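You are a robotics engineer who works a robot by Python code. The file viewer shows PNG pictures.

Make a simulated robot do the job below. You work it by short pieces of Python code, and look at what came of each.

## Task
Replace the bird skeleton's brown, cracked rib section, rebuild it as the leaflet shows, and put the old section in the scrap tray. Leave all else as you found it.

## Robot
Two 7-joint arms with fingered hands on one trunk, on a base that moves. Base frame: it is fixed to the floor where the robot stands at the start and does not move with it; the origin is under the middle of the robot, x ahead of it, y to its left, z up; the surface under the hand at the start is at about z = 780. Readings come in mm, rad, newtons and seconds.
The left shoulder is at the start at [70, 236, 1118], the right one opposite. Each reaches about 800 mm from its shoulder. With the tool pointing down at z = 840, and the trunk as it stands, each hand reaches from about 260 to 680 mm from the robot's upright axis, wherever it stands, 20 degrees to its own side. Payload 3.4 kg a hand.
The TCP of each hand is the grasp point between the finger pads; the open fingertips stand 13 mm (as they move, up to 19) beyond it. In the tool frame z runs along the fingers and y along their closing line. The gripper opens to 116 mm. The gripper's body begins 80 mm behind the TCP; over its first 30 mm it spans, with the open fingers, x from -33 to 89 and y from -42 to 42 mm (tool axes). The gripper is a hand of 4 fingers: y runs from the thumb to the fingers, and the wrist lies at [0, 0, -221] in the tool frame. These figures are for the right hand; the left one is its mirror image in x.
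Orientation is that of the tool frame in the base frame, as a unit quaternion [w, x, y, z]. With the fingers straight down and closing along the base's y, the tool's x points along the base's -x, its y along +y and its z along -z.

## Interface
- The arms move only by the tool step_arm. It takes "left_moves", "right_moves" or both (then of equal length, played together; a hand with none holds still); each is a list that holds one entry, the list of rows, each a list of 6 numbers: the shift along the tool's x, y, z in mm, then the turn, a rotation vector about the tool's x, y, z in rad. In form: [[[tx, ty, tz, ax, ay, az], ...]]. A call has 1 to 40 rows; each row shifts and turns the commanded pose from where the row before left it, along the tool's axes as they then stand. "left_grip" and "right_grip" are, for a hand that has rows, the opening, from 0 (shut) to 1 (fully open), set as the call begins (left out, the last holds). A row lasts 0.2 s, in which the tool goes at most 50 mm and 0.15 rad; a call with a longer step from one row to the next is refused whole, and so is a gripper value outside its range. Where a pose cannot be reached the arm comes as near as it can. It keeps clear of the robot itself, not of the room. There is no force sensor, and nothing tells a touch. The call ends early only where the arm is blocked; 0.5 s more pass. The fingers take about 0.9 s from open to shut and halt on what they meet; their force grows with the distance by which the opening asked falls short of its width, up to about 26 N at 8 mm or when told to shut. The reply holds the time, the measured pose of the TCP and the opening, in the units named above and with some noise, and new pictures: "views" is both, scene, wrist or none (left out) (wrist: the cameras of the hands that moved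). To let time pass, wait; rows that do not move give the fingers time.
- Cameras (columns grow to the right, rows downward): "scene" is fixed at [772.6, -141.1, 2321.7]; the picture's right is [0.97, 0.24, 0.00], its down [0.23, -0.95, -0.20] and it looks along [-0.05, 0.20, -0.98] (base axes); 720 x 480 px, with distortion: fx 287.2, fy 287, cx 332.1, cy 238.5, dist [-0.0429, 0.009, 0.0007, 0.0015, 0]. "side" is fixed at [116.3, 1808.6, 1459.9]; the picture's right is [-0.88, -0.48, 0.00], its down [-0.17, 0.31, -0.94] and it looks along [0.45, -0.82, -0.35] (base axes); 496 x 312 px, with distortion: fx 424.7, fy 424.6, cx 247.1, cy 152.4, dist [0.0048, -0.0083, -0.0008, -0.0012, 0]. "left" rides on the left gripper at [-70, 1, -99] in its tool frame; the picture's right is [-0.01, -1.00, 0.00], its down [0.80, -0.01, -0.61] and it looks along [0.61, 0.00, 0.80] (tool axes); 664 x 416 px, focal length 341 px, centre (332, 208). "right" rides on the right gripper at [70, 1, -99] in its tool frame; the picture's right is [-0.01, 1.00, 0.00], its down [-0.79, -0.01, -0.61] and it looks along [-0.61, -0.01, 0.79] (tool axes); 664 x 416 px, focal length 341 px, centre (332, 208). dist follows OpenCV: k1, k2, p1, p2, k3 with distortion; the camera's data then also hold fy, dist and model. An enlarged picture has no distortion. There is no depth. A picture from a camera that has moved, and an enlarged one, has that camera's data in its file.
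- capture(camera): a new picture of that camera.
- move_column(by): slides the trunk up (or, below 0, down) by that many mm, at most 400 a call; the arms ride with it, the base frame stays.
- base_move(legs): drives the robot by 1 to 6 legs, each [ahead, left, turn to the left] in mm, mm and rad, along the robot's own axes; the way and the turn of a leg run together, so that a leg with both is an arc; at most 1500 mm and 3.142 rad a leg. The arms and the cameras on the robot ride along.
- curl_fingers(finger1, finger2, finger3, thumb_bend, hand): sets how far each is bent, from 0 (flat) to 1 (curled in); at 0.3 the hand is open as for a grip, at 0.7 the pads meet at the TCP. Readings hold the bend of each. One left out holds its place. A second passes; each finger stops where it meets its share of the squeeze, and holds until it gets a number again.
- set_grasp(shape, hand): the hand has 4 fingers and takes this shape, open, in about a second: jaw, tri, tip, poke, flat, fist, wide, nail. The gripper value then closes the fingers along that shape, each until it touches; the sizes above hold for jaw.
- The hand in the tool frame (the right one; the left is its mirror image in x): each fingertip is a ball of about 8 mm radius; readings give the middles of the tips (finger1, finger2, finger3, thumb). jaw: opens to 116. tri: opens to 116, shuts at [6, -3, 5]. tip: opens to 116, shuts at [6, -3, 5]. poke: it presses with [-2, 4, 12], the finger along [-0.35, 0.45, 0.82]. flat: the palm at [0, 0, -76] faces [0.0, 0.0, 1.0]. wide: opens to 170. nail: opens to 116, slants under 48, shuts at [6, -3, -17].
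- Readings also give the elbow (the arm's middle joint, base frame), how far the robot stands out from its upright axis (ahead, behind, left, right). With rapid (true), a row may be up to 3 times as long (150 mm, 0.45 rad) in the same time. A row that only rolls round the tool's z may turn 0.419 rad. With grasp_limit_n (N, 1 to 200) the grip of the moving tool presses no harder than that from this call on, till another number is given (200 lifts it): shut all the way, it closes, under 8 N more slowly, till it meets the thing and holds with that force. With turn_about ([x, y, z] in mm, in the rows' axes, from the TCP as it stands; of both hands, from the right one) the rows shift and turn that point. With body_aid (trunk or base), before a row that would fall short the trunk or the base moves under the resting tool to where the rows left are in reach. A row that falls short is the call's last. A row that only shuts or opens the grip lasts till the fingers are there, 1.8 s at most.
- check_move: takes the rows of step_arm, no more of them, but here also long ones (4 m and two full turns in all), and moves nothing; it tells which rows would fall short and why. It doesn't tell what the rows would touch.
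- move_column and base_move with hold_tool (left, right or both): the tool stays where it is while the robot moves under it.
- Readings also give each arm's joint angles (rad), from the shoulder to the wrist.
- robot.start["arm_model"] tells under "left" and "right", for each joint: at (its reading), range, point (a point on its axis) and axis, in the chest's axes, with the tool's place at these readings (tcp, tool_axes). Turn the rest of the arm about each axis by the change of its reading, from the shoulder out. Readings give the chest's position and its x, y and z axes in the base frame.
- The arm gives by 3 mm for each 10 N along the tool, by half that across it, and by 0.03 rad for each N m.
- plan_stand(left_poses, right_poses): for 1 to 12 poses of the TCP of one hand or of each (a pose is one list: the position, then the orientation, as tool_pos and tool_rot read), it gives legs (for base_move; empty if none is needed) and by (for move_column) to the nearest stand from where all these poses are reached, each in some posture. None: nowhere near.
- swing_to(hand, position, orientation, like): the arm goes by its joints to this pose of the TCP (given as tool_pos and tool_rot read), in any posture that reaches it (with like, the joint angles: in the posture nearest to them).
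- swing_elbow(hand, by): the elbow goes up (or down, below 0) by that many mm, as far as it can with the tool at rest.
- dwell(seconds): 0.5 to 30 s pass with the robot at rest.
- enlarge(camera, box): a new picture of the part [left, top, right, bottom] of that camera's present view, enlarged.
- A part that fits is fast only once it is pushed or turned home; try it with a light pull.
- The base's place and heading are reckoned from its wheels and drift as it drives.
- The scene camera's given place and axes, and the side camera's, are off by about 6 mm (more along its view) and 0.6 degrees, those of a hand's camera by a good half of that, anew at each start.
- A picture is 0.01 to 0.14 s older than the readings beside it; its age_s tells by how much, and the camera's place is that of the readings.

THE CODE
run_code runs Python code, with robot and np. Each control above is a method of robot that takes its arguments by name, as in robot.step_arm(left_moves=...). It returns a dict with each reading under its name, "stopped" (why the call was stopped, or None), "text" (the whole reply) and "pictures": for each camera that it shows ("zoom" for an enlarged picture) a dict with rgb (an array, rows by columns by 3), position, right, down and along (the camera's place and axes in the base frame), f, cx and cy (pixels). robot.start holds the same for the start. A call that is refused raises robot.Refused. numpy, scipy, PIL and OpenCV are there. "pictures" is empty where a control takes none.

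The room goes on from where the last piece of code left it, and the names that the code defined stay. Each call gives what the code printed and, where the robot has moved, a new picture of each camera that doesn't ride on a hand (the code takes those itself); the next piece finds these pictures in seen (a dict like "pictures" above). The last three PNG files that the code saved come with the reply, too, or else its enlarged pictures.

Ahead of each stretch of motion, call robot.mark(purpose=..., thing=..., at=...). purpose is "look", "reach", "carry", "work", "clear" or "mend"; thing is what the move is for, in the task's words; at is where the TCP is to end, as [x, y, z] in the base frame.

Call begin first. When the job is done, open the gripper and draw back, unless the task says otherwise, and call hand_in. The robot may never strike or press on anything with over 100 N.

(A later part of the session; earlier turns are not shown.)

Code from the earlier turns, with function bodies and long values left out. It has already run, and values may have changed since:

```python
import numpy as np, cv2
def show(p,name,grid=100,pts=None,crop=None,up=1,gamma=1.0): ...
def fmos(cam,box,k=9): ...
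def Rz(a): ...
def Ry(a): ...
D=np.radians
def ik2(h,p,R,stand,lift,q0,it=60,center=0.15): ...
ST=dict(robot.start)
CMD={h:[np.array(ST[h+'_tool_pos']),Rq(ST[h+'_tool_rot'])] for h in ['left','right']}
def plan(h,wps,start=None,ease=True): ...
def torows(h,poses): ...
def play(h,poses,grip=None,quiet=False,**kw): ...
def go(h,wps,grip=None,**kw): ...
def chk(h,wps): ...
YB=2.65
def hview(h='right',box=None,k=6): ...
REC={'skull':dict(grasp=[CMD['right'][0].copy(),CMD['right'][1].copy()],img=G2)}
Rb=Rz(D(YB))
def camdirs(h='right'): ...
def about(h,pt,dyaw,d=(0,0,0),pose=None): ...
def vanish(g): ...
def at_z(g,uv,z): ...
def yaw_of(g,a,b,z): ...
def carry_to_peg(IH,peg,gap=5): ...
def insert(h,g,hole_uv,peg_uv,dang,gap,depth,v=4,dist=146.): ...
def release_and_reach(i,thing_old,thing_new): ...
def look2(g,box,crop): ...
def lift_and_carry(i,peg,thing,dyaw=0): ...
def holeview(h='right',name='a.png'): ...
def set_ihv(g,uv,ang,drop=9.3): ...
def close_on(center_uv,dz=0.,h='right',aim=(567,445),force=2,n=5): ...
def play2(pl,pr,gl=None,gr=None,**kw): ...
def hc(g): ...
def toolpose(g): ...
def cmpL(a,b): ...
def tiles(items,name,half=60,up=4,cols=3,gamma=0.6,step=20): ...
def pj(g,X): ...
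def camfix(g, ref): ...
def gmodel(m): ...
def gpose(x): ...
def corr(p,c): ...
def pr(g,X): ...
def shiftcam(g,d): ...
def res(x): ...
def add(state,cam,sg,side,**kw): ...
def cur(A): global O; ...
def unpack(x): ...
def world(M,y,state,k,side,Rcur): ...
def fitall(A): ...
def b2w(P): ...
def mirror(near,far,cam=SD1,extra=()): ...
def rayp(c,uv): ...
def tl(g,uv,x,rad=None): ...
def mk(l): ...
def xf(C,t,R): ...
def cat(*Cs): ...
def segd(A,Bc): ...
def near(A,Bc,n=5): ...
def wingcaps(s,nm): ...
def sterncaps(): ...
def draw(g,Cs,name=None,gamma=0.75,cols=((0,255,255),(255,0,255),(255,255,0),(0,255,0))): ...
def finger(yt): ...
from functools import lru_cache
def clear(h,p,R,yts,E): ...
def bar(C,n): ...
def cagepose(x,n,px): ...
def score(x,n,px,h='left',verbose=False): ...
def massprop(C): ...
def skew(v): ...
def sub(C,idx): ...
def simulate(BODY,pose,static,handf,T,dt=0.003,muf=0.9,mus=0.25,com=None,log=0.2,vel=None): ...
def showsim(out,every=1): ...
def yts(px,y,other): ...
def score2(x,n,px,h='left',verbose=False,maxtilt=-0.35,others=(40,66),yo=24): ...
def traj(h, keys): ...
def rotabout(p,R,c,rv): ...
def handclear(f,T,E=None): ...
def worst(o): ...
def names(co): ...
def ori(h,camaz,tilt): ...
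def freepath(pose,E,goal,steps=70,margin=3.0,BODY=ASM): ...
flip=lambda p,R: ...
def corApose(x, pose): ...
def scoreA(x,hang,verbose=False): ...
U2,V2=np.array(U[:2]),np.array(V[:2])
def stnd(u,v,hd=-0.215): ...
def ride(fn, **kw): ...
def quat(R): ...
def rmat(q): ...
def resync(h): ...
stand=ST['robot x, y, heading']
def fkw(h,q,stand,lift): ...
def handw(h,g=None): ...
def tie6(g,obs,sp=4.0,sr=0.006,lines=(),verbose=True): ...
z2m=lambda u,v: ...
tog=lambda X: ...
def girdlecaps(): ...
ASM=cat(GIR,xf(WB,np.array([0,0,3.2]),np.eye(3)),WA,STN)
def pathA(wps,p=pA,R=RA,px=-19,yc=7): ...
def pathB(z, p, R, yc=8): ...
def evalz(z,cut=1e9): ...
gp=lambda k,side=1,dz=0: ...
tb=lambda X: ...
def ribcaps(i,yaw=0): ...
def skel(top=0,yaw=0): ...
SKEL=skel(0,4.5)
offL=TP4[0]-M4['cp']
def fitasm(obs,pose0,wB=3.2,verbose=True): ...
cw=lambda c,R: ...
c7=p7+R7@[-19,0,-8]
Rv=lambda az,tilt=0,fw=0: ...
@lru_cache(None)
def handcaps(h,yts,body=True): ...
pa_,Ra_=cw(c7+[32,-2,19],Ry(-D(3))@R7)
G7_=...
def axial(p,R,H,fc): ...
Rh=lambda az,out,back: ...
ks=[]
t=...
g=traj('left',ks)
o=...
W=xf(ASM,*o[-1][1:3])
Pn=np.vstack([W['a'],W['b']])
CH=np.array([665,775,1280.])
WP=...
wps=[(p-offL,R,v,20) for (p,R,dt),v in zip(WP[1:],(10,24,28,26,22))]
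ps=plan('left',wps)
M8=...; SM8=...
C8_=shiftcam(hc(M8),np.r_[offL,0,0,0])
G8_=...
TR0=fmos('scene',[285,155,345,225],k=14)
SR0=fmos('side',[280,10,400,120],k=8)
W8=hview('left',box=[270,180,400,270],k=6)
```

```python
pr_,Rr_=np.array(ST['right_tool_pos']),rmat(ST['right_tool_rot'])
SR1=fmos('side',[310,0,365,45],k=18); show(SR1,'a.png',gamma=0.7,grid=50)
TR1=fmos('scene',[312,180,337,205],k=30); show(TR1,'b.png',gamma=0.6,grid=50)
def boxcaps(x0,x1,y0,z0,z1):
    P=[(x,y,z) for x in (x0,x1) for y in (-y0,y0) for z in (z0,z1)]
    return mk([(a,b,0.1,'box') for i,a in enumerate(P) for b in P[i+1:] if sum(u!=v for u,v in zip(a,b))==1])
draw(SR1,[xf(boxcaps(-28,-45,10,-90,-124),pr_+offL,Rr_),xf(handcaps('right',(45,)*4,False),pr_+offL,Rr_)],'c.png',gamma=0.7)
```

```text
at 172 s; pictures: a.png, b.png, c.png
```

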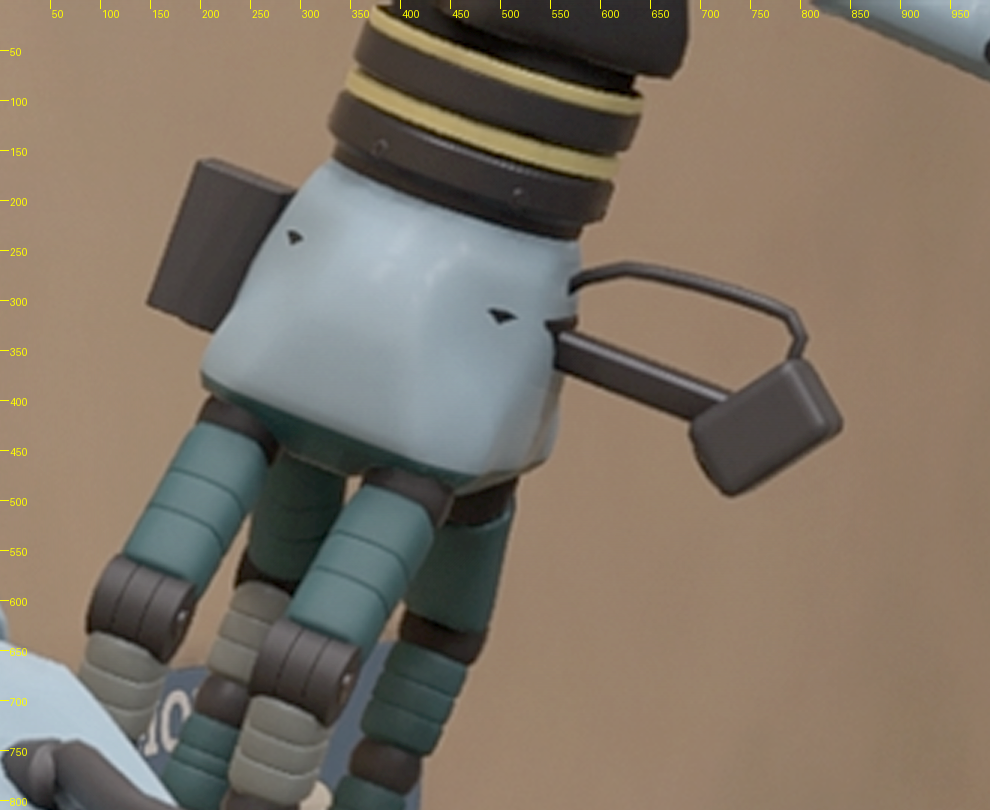

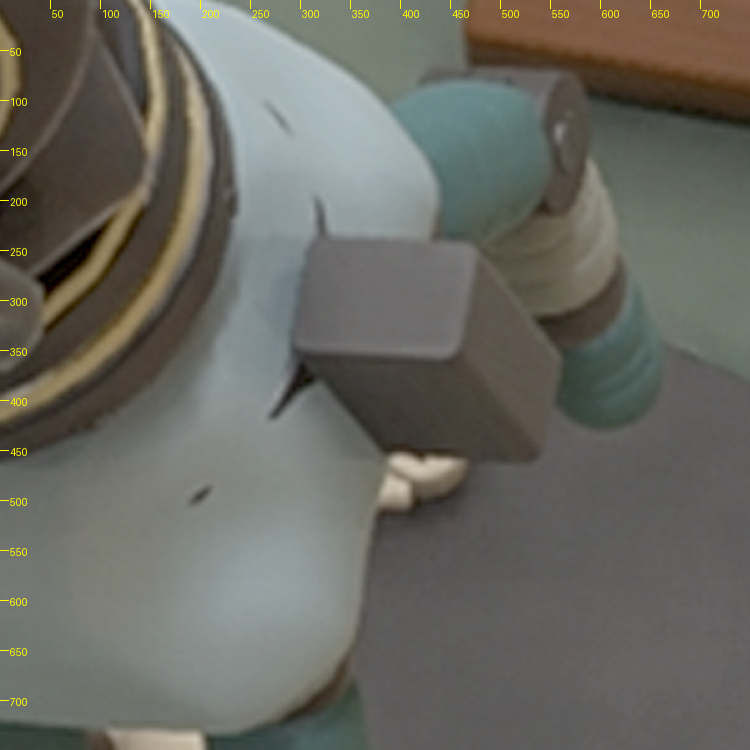

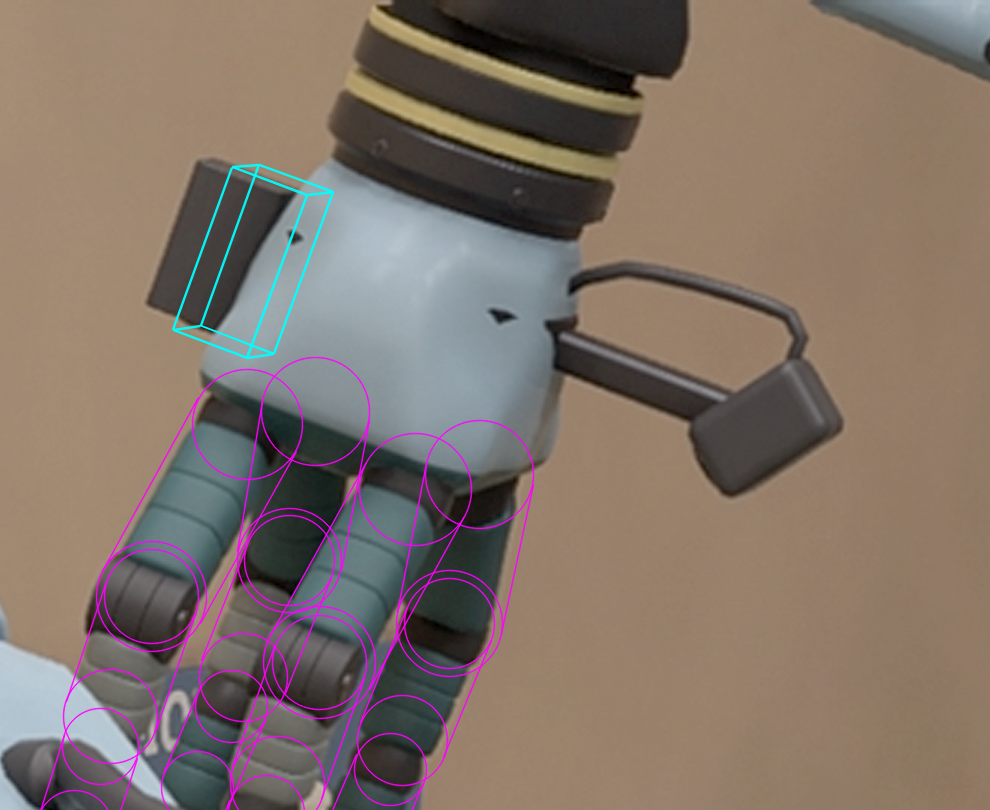

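```python
@lru_cache(None)
def handcaps(h,yts,body=True):
    l=[]
    for (x,s),yt in zip(((19,1),(19,-1),(-19,1),(-19,-1)),yts):
        T,Dp,P,Bs=finger(yt); f=lambda q:(x,s*q[0],q[1]); nm=f'{"+" if x>0 else "-"}x{"+" if s>0 else "-"}y'
        m=Dp+(P-Dp)*0.2
        l+=[(f(T),f(Dp),8,'tip'+nm),(f(m),f(P),9.8,'mid'+nm),(f(P),f(Bs),11.5,'prox'+nm)]
    if body:
        c=-1 if h=='left' else 1
        l+=[((x,-27,-92),(x,27,-92),16,'palm') for x in (-17,0,17)]+[((0,0,-112),(0,0,-175),32,'body'),((0,0,-215),(0,0,-225),48,'wrist'),((c*74,0,-103),(c*82,0,-113),14,'cam'),((c*30,0,-108),(c*70,0,-108),6,'bracket'),((-c*45,0,-100),(-c*45,0,-118),8.5,'box')]
    return mk(l)
RR9=ori('right',YB+180,-9); pR=b2w([-40.8,0,999.5]); preR=pR+Rb@[-22,0,34]
HOLD=cat(xf(ASM,*G8_),xf(handw('left'),offL,np.eye(3)))
print(near(xf(handcaps('right',(45,)*4),pR,RR9),SKEL,4))
wps=[(np.array([640,470,1120.]),RR9,40,70),(preR,RR9,26)]
for nm,ps in (('in',plan('right',wps)),('up',[(pR+[0,0,d],RR9) for d in range(0,190,10)])):
    print(nm,[min(near(xf(handcaps('right',(45,)*4),p,R),E,1)[0][::-1] for p,R in ps) for E in (SKEL,HOLD)])
chk('right',wps+[(pR,RR9,20),(pR+[0,0,170],RR9,30)])
```

```text
[('box', 'rod', 0.3), ('tip-x-y', 'rib0-2', 6.8), ('tip-x-y', 'rib0-1', 6.8), ('tip-x-y', 'rib1-2', 7.9)]
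in [(24.8, 'rod', 'box'), (81.4, 'tip+x-y', 'wrist')]
up [(0.3, 'rod', 'box'), (61.4, 'keel2', 'prox-x+y')]
23 rows
every row is in reach
right fingertips at the last pose, as now bent (base frame): [[662.0, 617.0, 1163.0], [699.0, 618.0, 1168.0], [703.0, 528.0, 1168.0], [666.0, 527.0, 1162.0]]
at 172 s; pictures: scene, side
```

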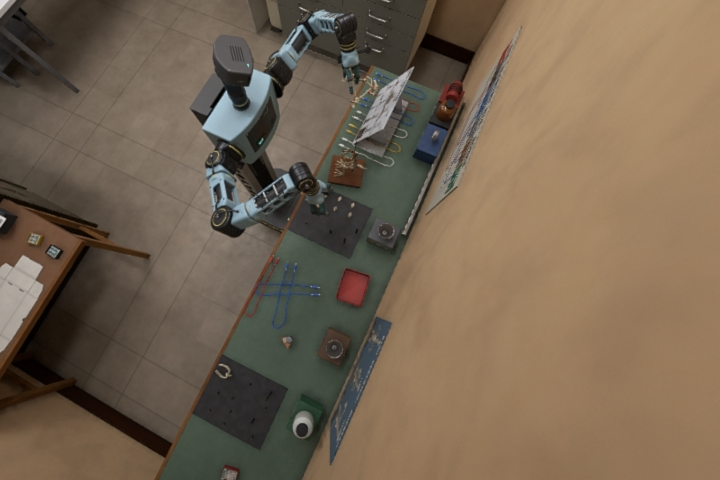

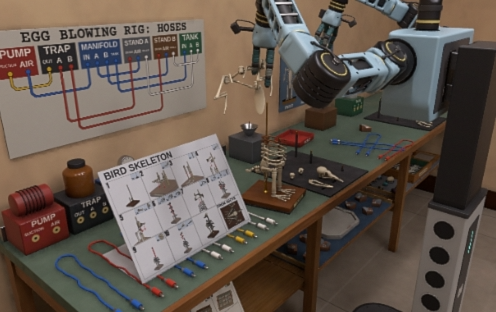

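```python
robot.mark(purpose='reach',thing='brown, cracked rib section',at=[float(v) for v in pR])
go('right',wps)
N1=hview('right',box=[160,60,504,380],k=4); SN1=fmos('side',[245,105,305,165],k=16)
draw(hc(N1),[SKEL],'a.png'); show(N1,'b.png',gamma=0.75); draw(SN1,[handw('right')],'c.png')
W9=hview('left',box=[270,180,400,270],k=6)
```

```text
right t 176.2 pos [ 660.3  571.7 1034. ] off [1.26 0.69 0.5 ] rot(mrad) [ 0.03 -5.21  5.93] gap 74.5 q [1.599, -0.243, -1.735, 1.267, 1.491, -1.363, -0.305]
at 176 s; pictures: scene, side, a.png, b.png, c.png
```

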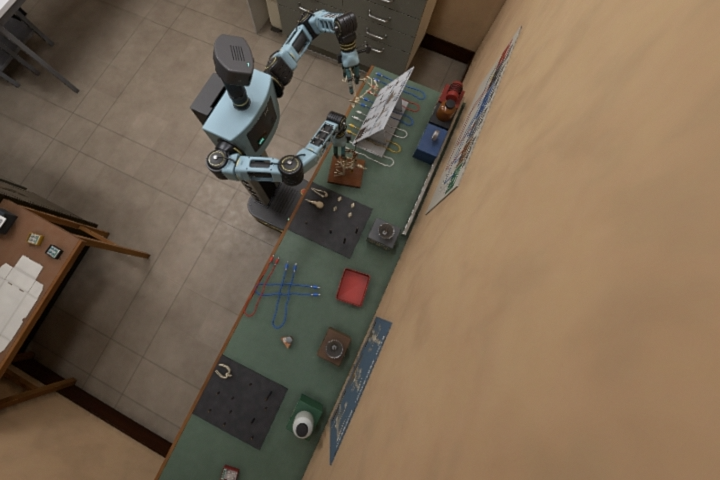

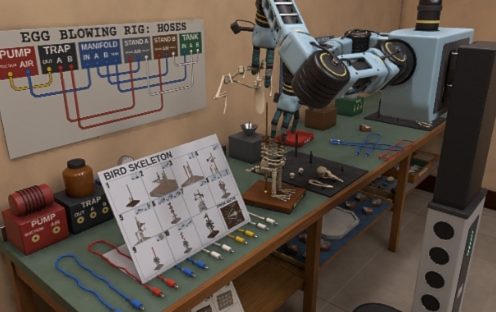

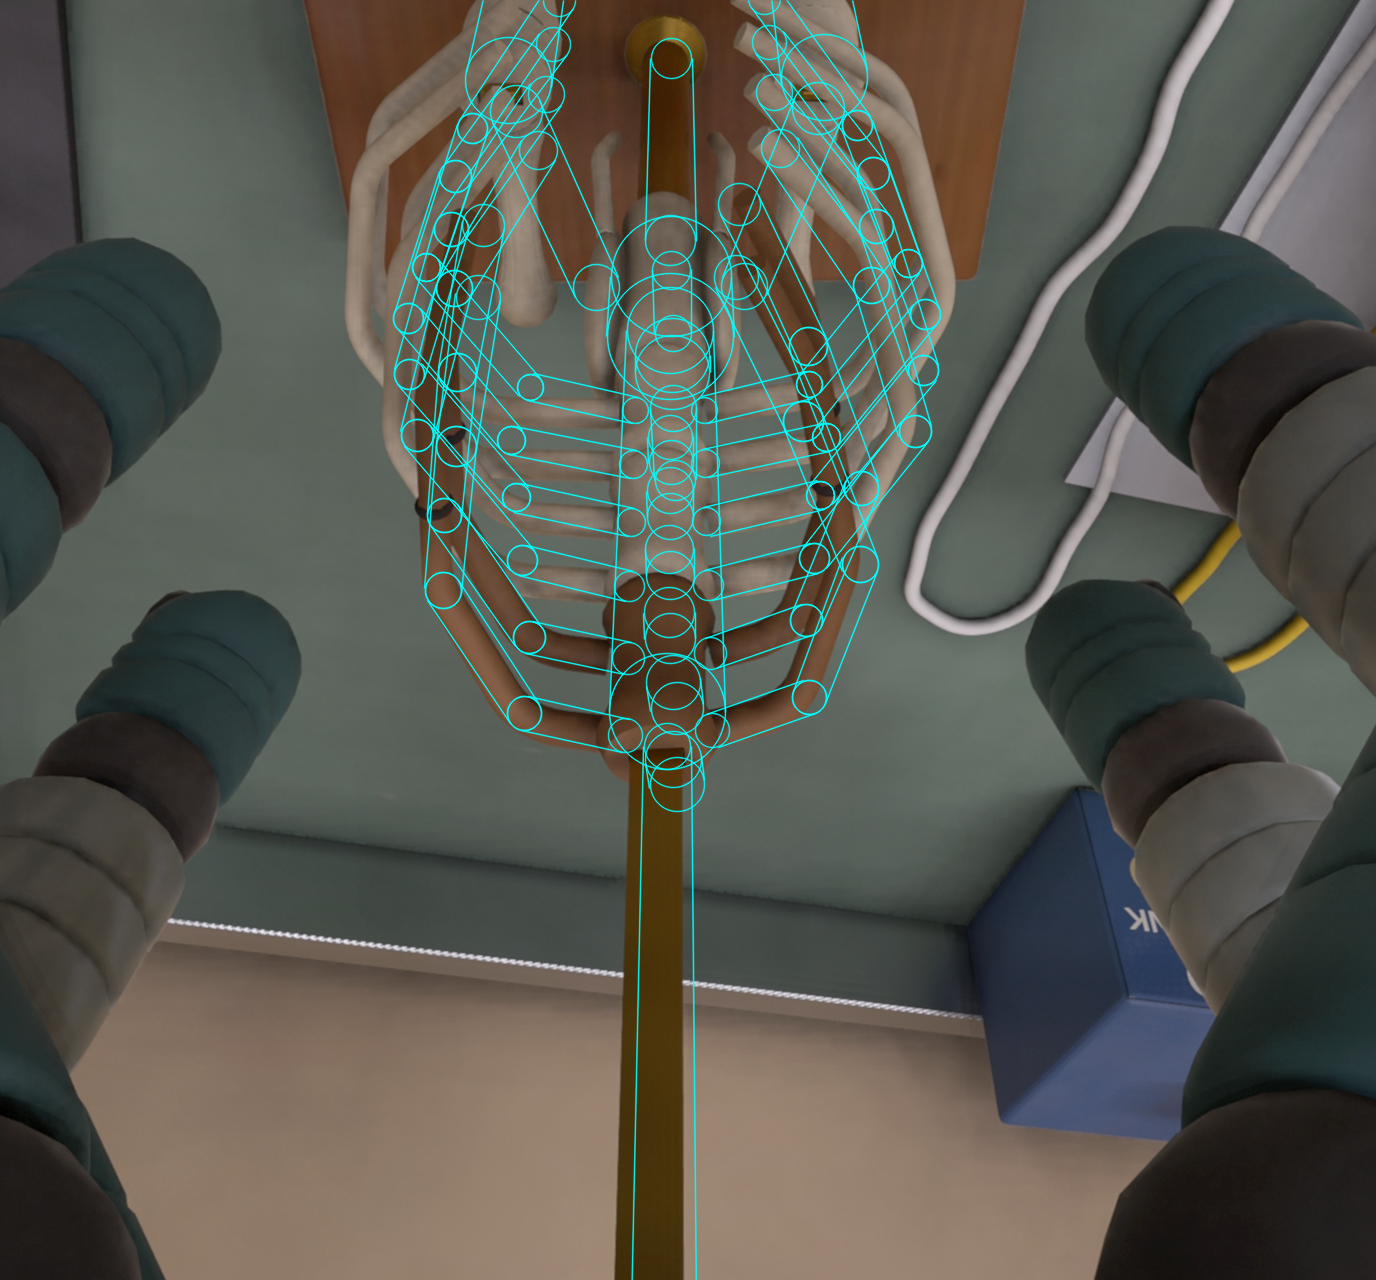

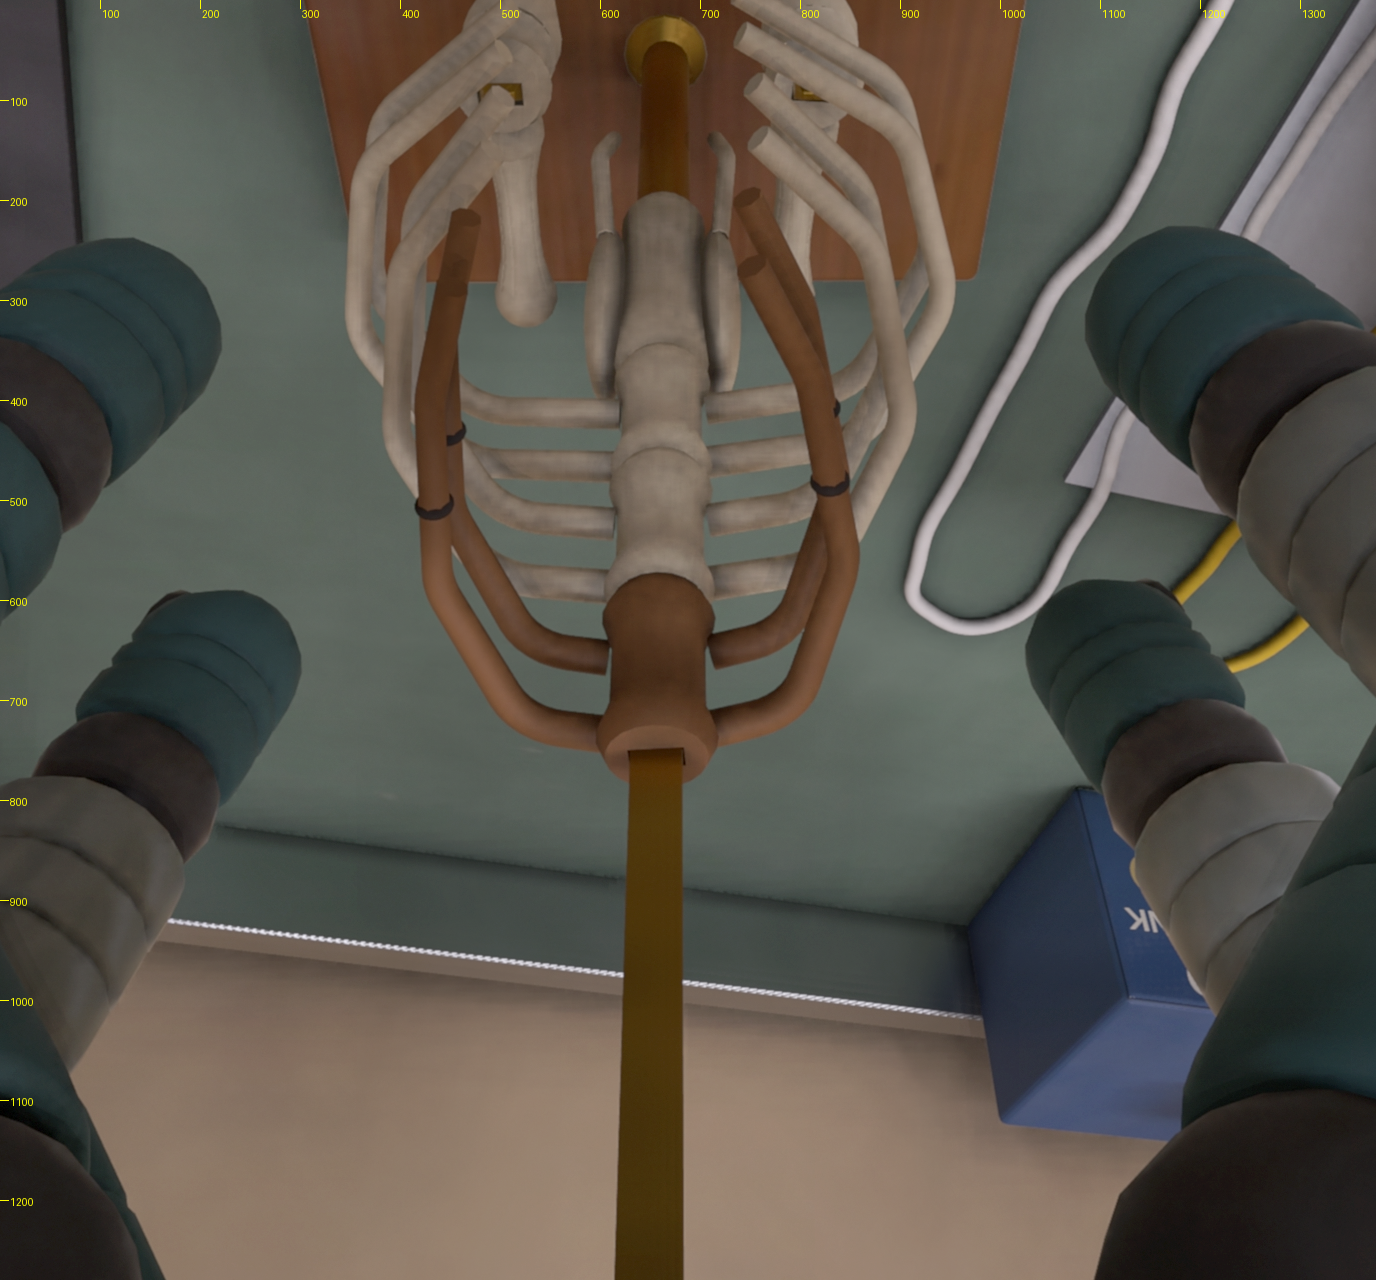

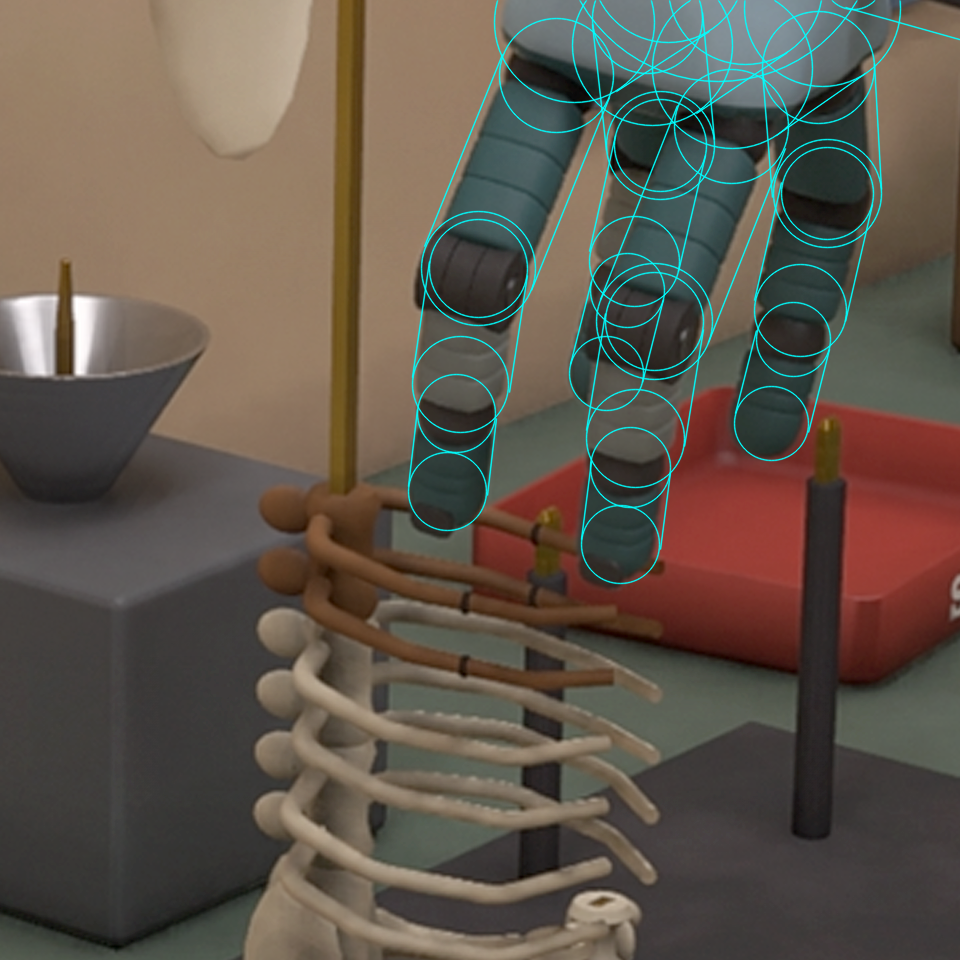

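```python
offR=np.array([1.4,2.2,0.4])
go('right',[(pR+Rb@[-7,0,6]-offR,RR9,12,6),(pR-offR,RR9,6)])
play('right',[tuple(CMD['right'])]*5,grip=0.0,grasp_limit_n=3)
print(ST['right_fingertips'])
N2=hview('right',box=[160,60,504,380],k=4); SN2=fmos('side',[245,105,305,165],k=16)
show(N2,'b.png',gamma=0.75); show(SN2,'c.png',gamma=0.75)
```

```text
right t 177.7 pos [ 682.1  569.8 1000.1] off [ 2.48 -0.02  1.  ] rot(mrad) [ 0.03 -5.21  5.93] gap 74.5 q [1.518, -0.288, -1.778, 1.124, 1.456, -1.309, -0.389]
right t 180.3 pos [ 682.5  569.7 1000.1] off [ 2.88 -0.12  1.  ] rot(mrad) [ 0.03 -5.21  5.93] gap 40.0 q [1.518, -0.288, -1.778, 1.122, 1.456, -1.309, -0.389]
[[19.3, 27.2, 5.4], [-18.8, 33.7, 5.6], [-19.2, -31.8, 4.4], [18.7, -25.0, 5.4]]
at 180 s; pictures: scene, side, b.png, c.png
```

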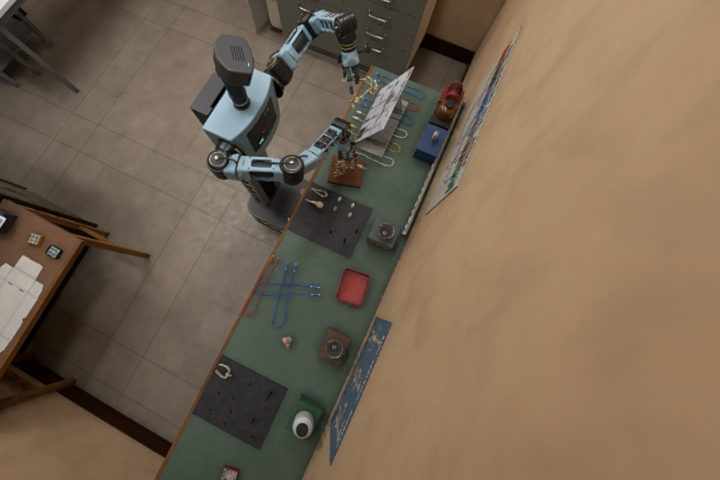

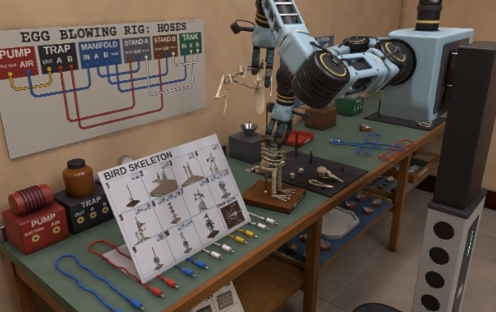

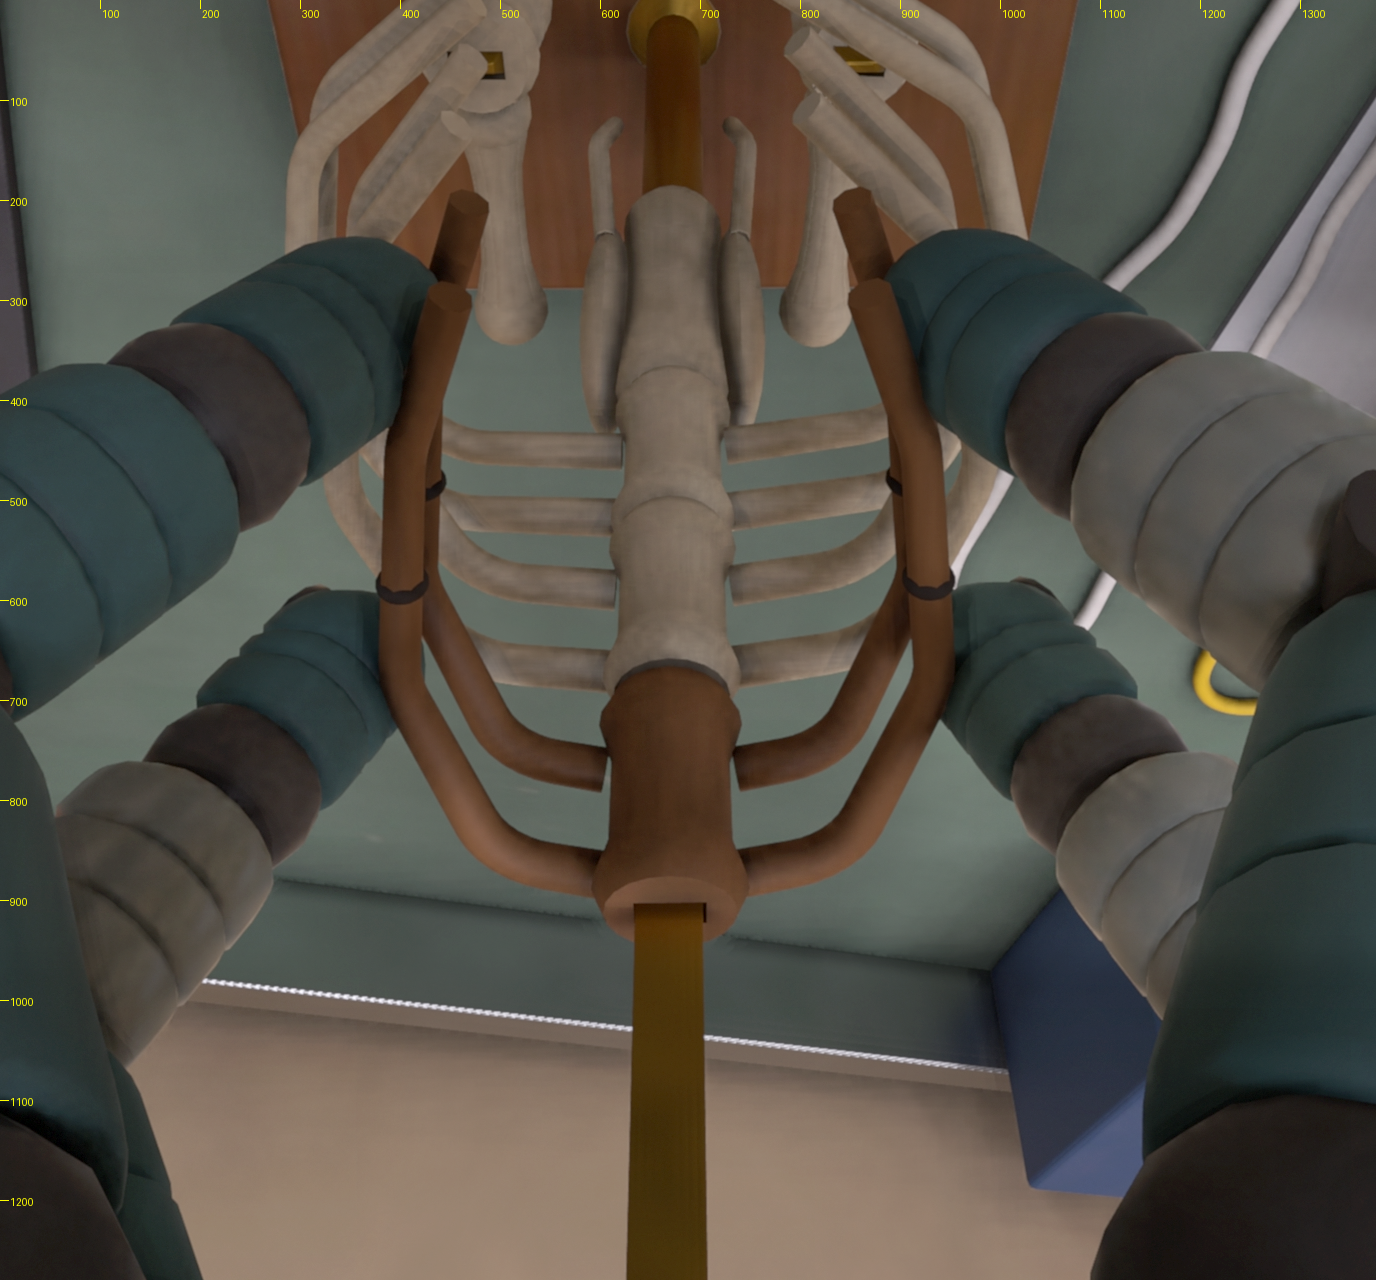

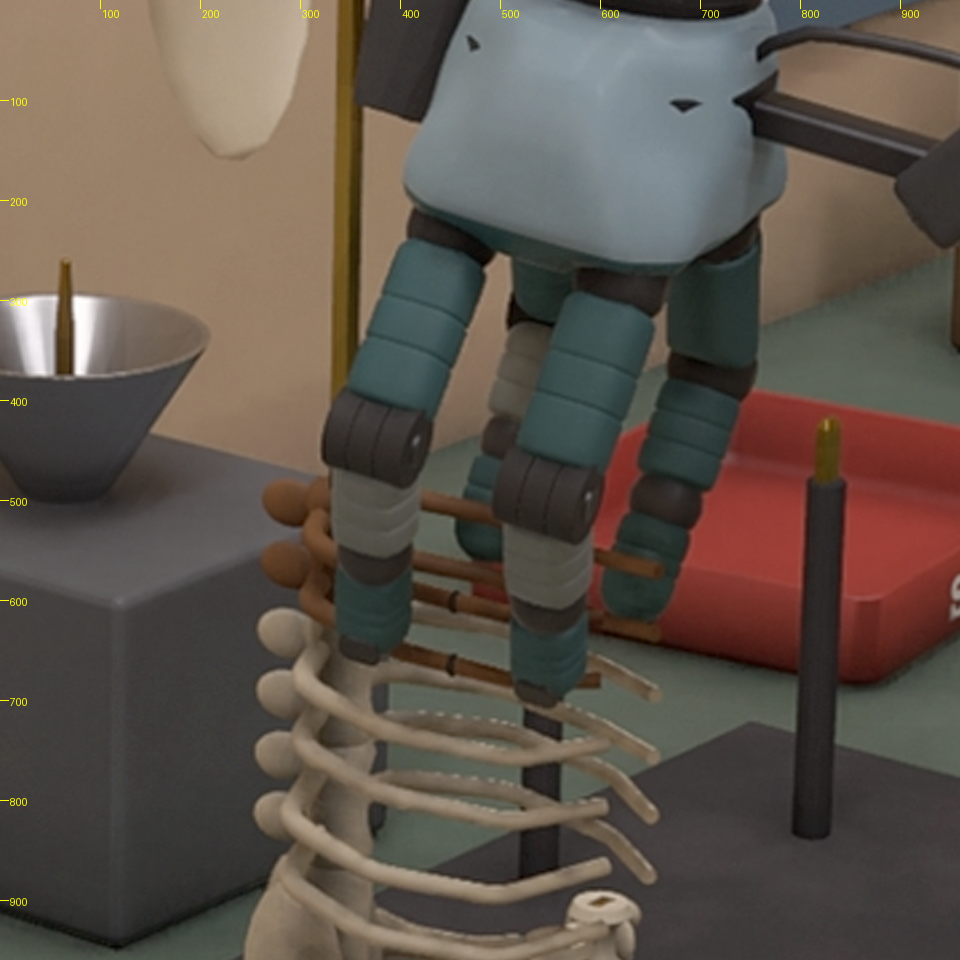

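```python
REC['rib']=dict(img=N2,side=SN2,cmd=(CMD['right'][0].copy(),CMD['right'][1].copy()),tips=ST['right_fingertips'],read=np.array(ST['right_tool_pos']))
pc_=CMD['right'][0]+RR9@[0,0,5]
def ribpose(dz,tilt,dx=0,dy=0,c=None):
    R=ori('right',YB+180,-tilt); return (pc_ if c is None else c)+[dx,dy,dz]-R@[0,0,5],R
robot.mark(purpose='work',thing='brown, cracked rib section: pull it off the rod',at=[float(v) for v in ribpose(170,3)[0]])
go('right',[(*ribpose(35,9,0.7),12),(*ribpose(90,4,1.4),16)])
N3=hview('right',box=[160,60,504,380],k=4); SN3=fmos('side',[245,85,305,165],k=14)
print(ST['right_fingertips'],'true dx of grip centre',(np.array(ST['right_tool_pos'])+rmat(ST['right_tool_rot'])@[0,0,5]-(REC['rib']['read']+RR9@[0,0,5])).round(1))
show(N3,'b.png',gamma=0.75); show(SN3,'c.png',gamma=0.75)
```

```text
right t 182.2 pos [ 682.5  571.  1089.7] off [1.05 1.15 0.55] rot(mrad) [ 2.33 -0.17  1.87] gap 39.3 q [1.641, -0.307, -1.616, 1.03, 1.602, -1.511, -0.494]
[[19.3, 27.2, 5.4], [-18.9, 33.0, 3.7], [-19.5, -31.1, 4.1], [18.7, -25.0, 5.4]] true dx of grip centre [-0.4  1.3 89.6]
at 182 s; pictures: scene, side, b.png, c.png
```

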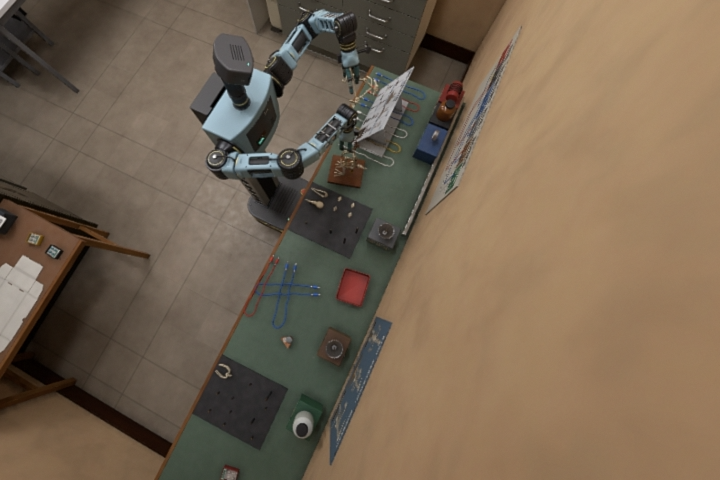

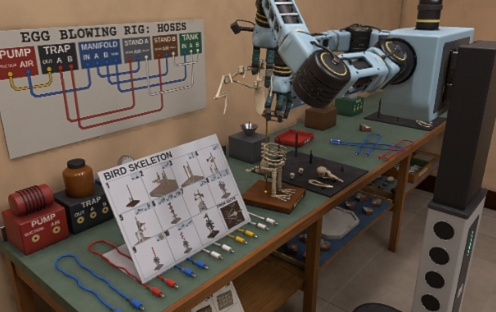

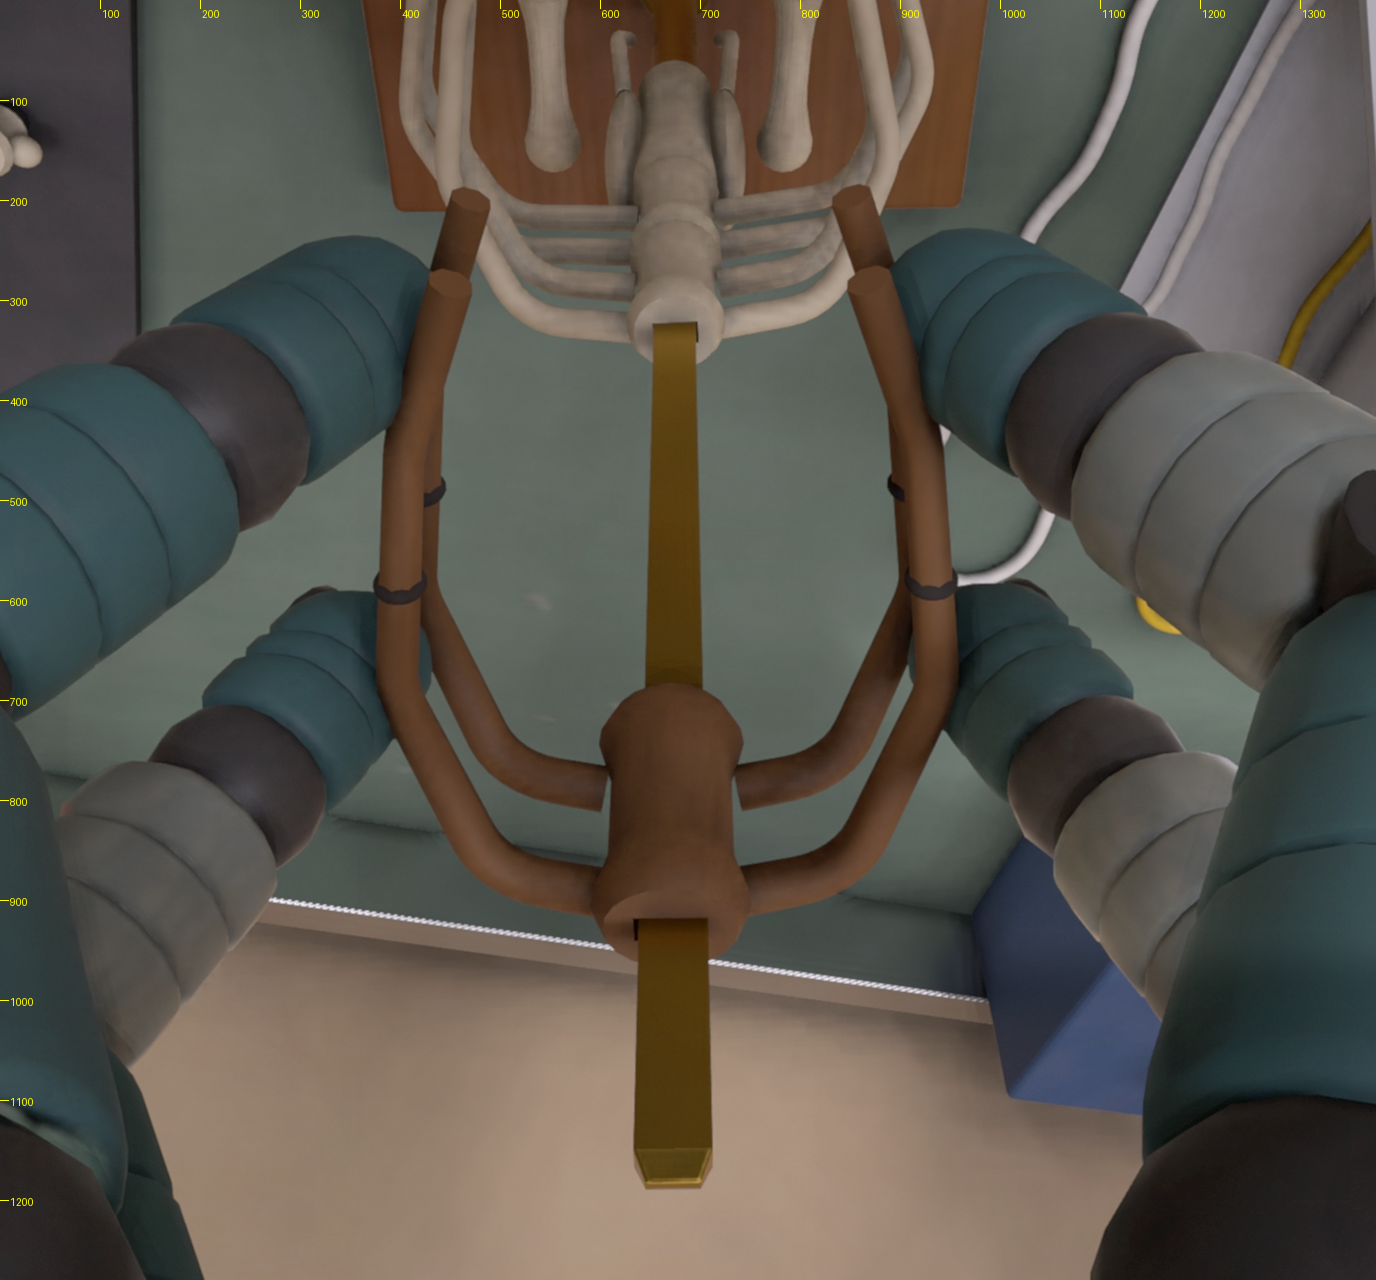

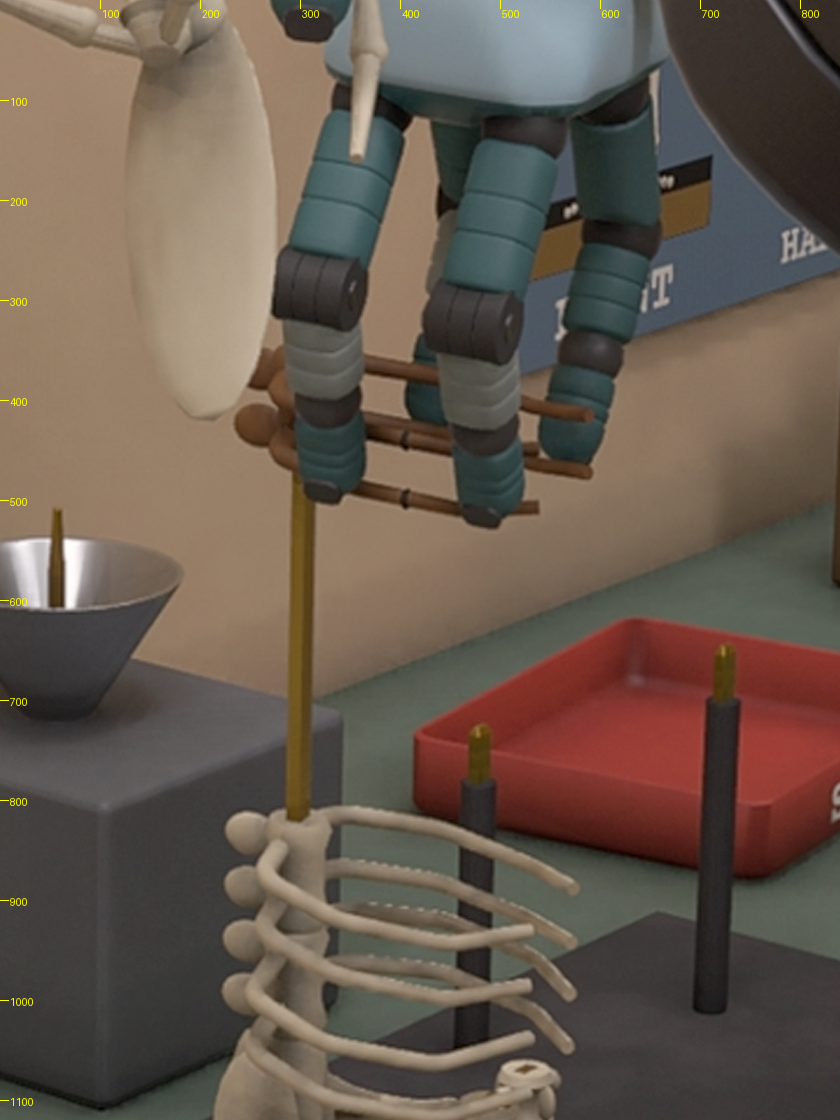

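```python
REC['rib'].update(img2=N3,side2=SN3,cmd2=(CMD['right'][0].copy(),CMD['right'][1].copy()),read2=np.array(ST['right_tool_pos']))
go('right',[(*ribpose(158,3,2.2,-0.6),16)])
N4=hview('right',box=[160,60,504,380],k=4); SN4=fmos('side',[245,70,305,150],k=14)
REC['rib'].update(img3=N4,side3=SN4,cmd3=(CMD['right'][0].copy(),CMD['right'][1].copy()),read3=np.array(ST['right_tool_pos']))
print(ST['right_fingertips'])
TT=fmos('scene',[180,250,400,460],k=5)
show(N4,'b.png',gamma=0.75); show(TT,'c.png',gamma=0.75); show(SN4,'a.png',gamma=0.75)
```

```text
right t 183.6 pos [ 683.7  572.3 1157. ] off [ 1.36  3.05 -0.15] rot(mrad) [-1.36  4.29  1.76] gap 39.3 q [1.77, -0.346, -1.531, 0.929, 1.695, -1.632, -0.552]
[[19.3, 27.2, 5.4], [-18.9, 33.0, 3.7], [-19.5, -31.1, 4.1], [18.7, -25.0, 5.4]]
at 184 s; pictures: scene, side, b.png, c.png, a.png
```

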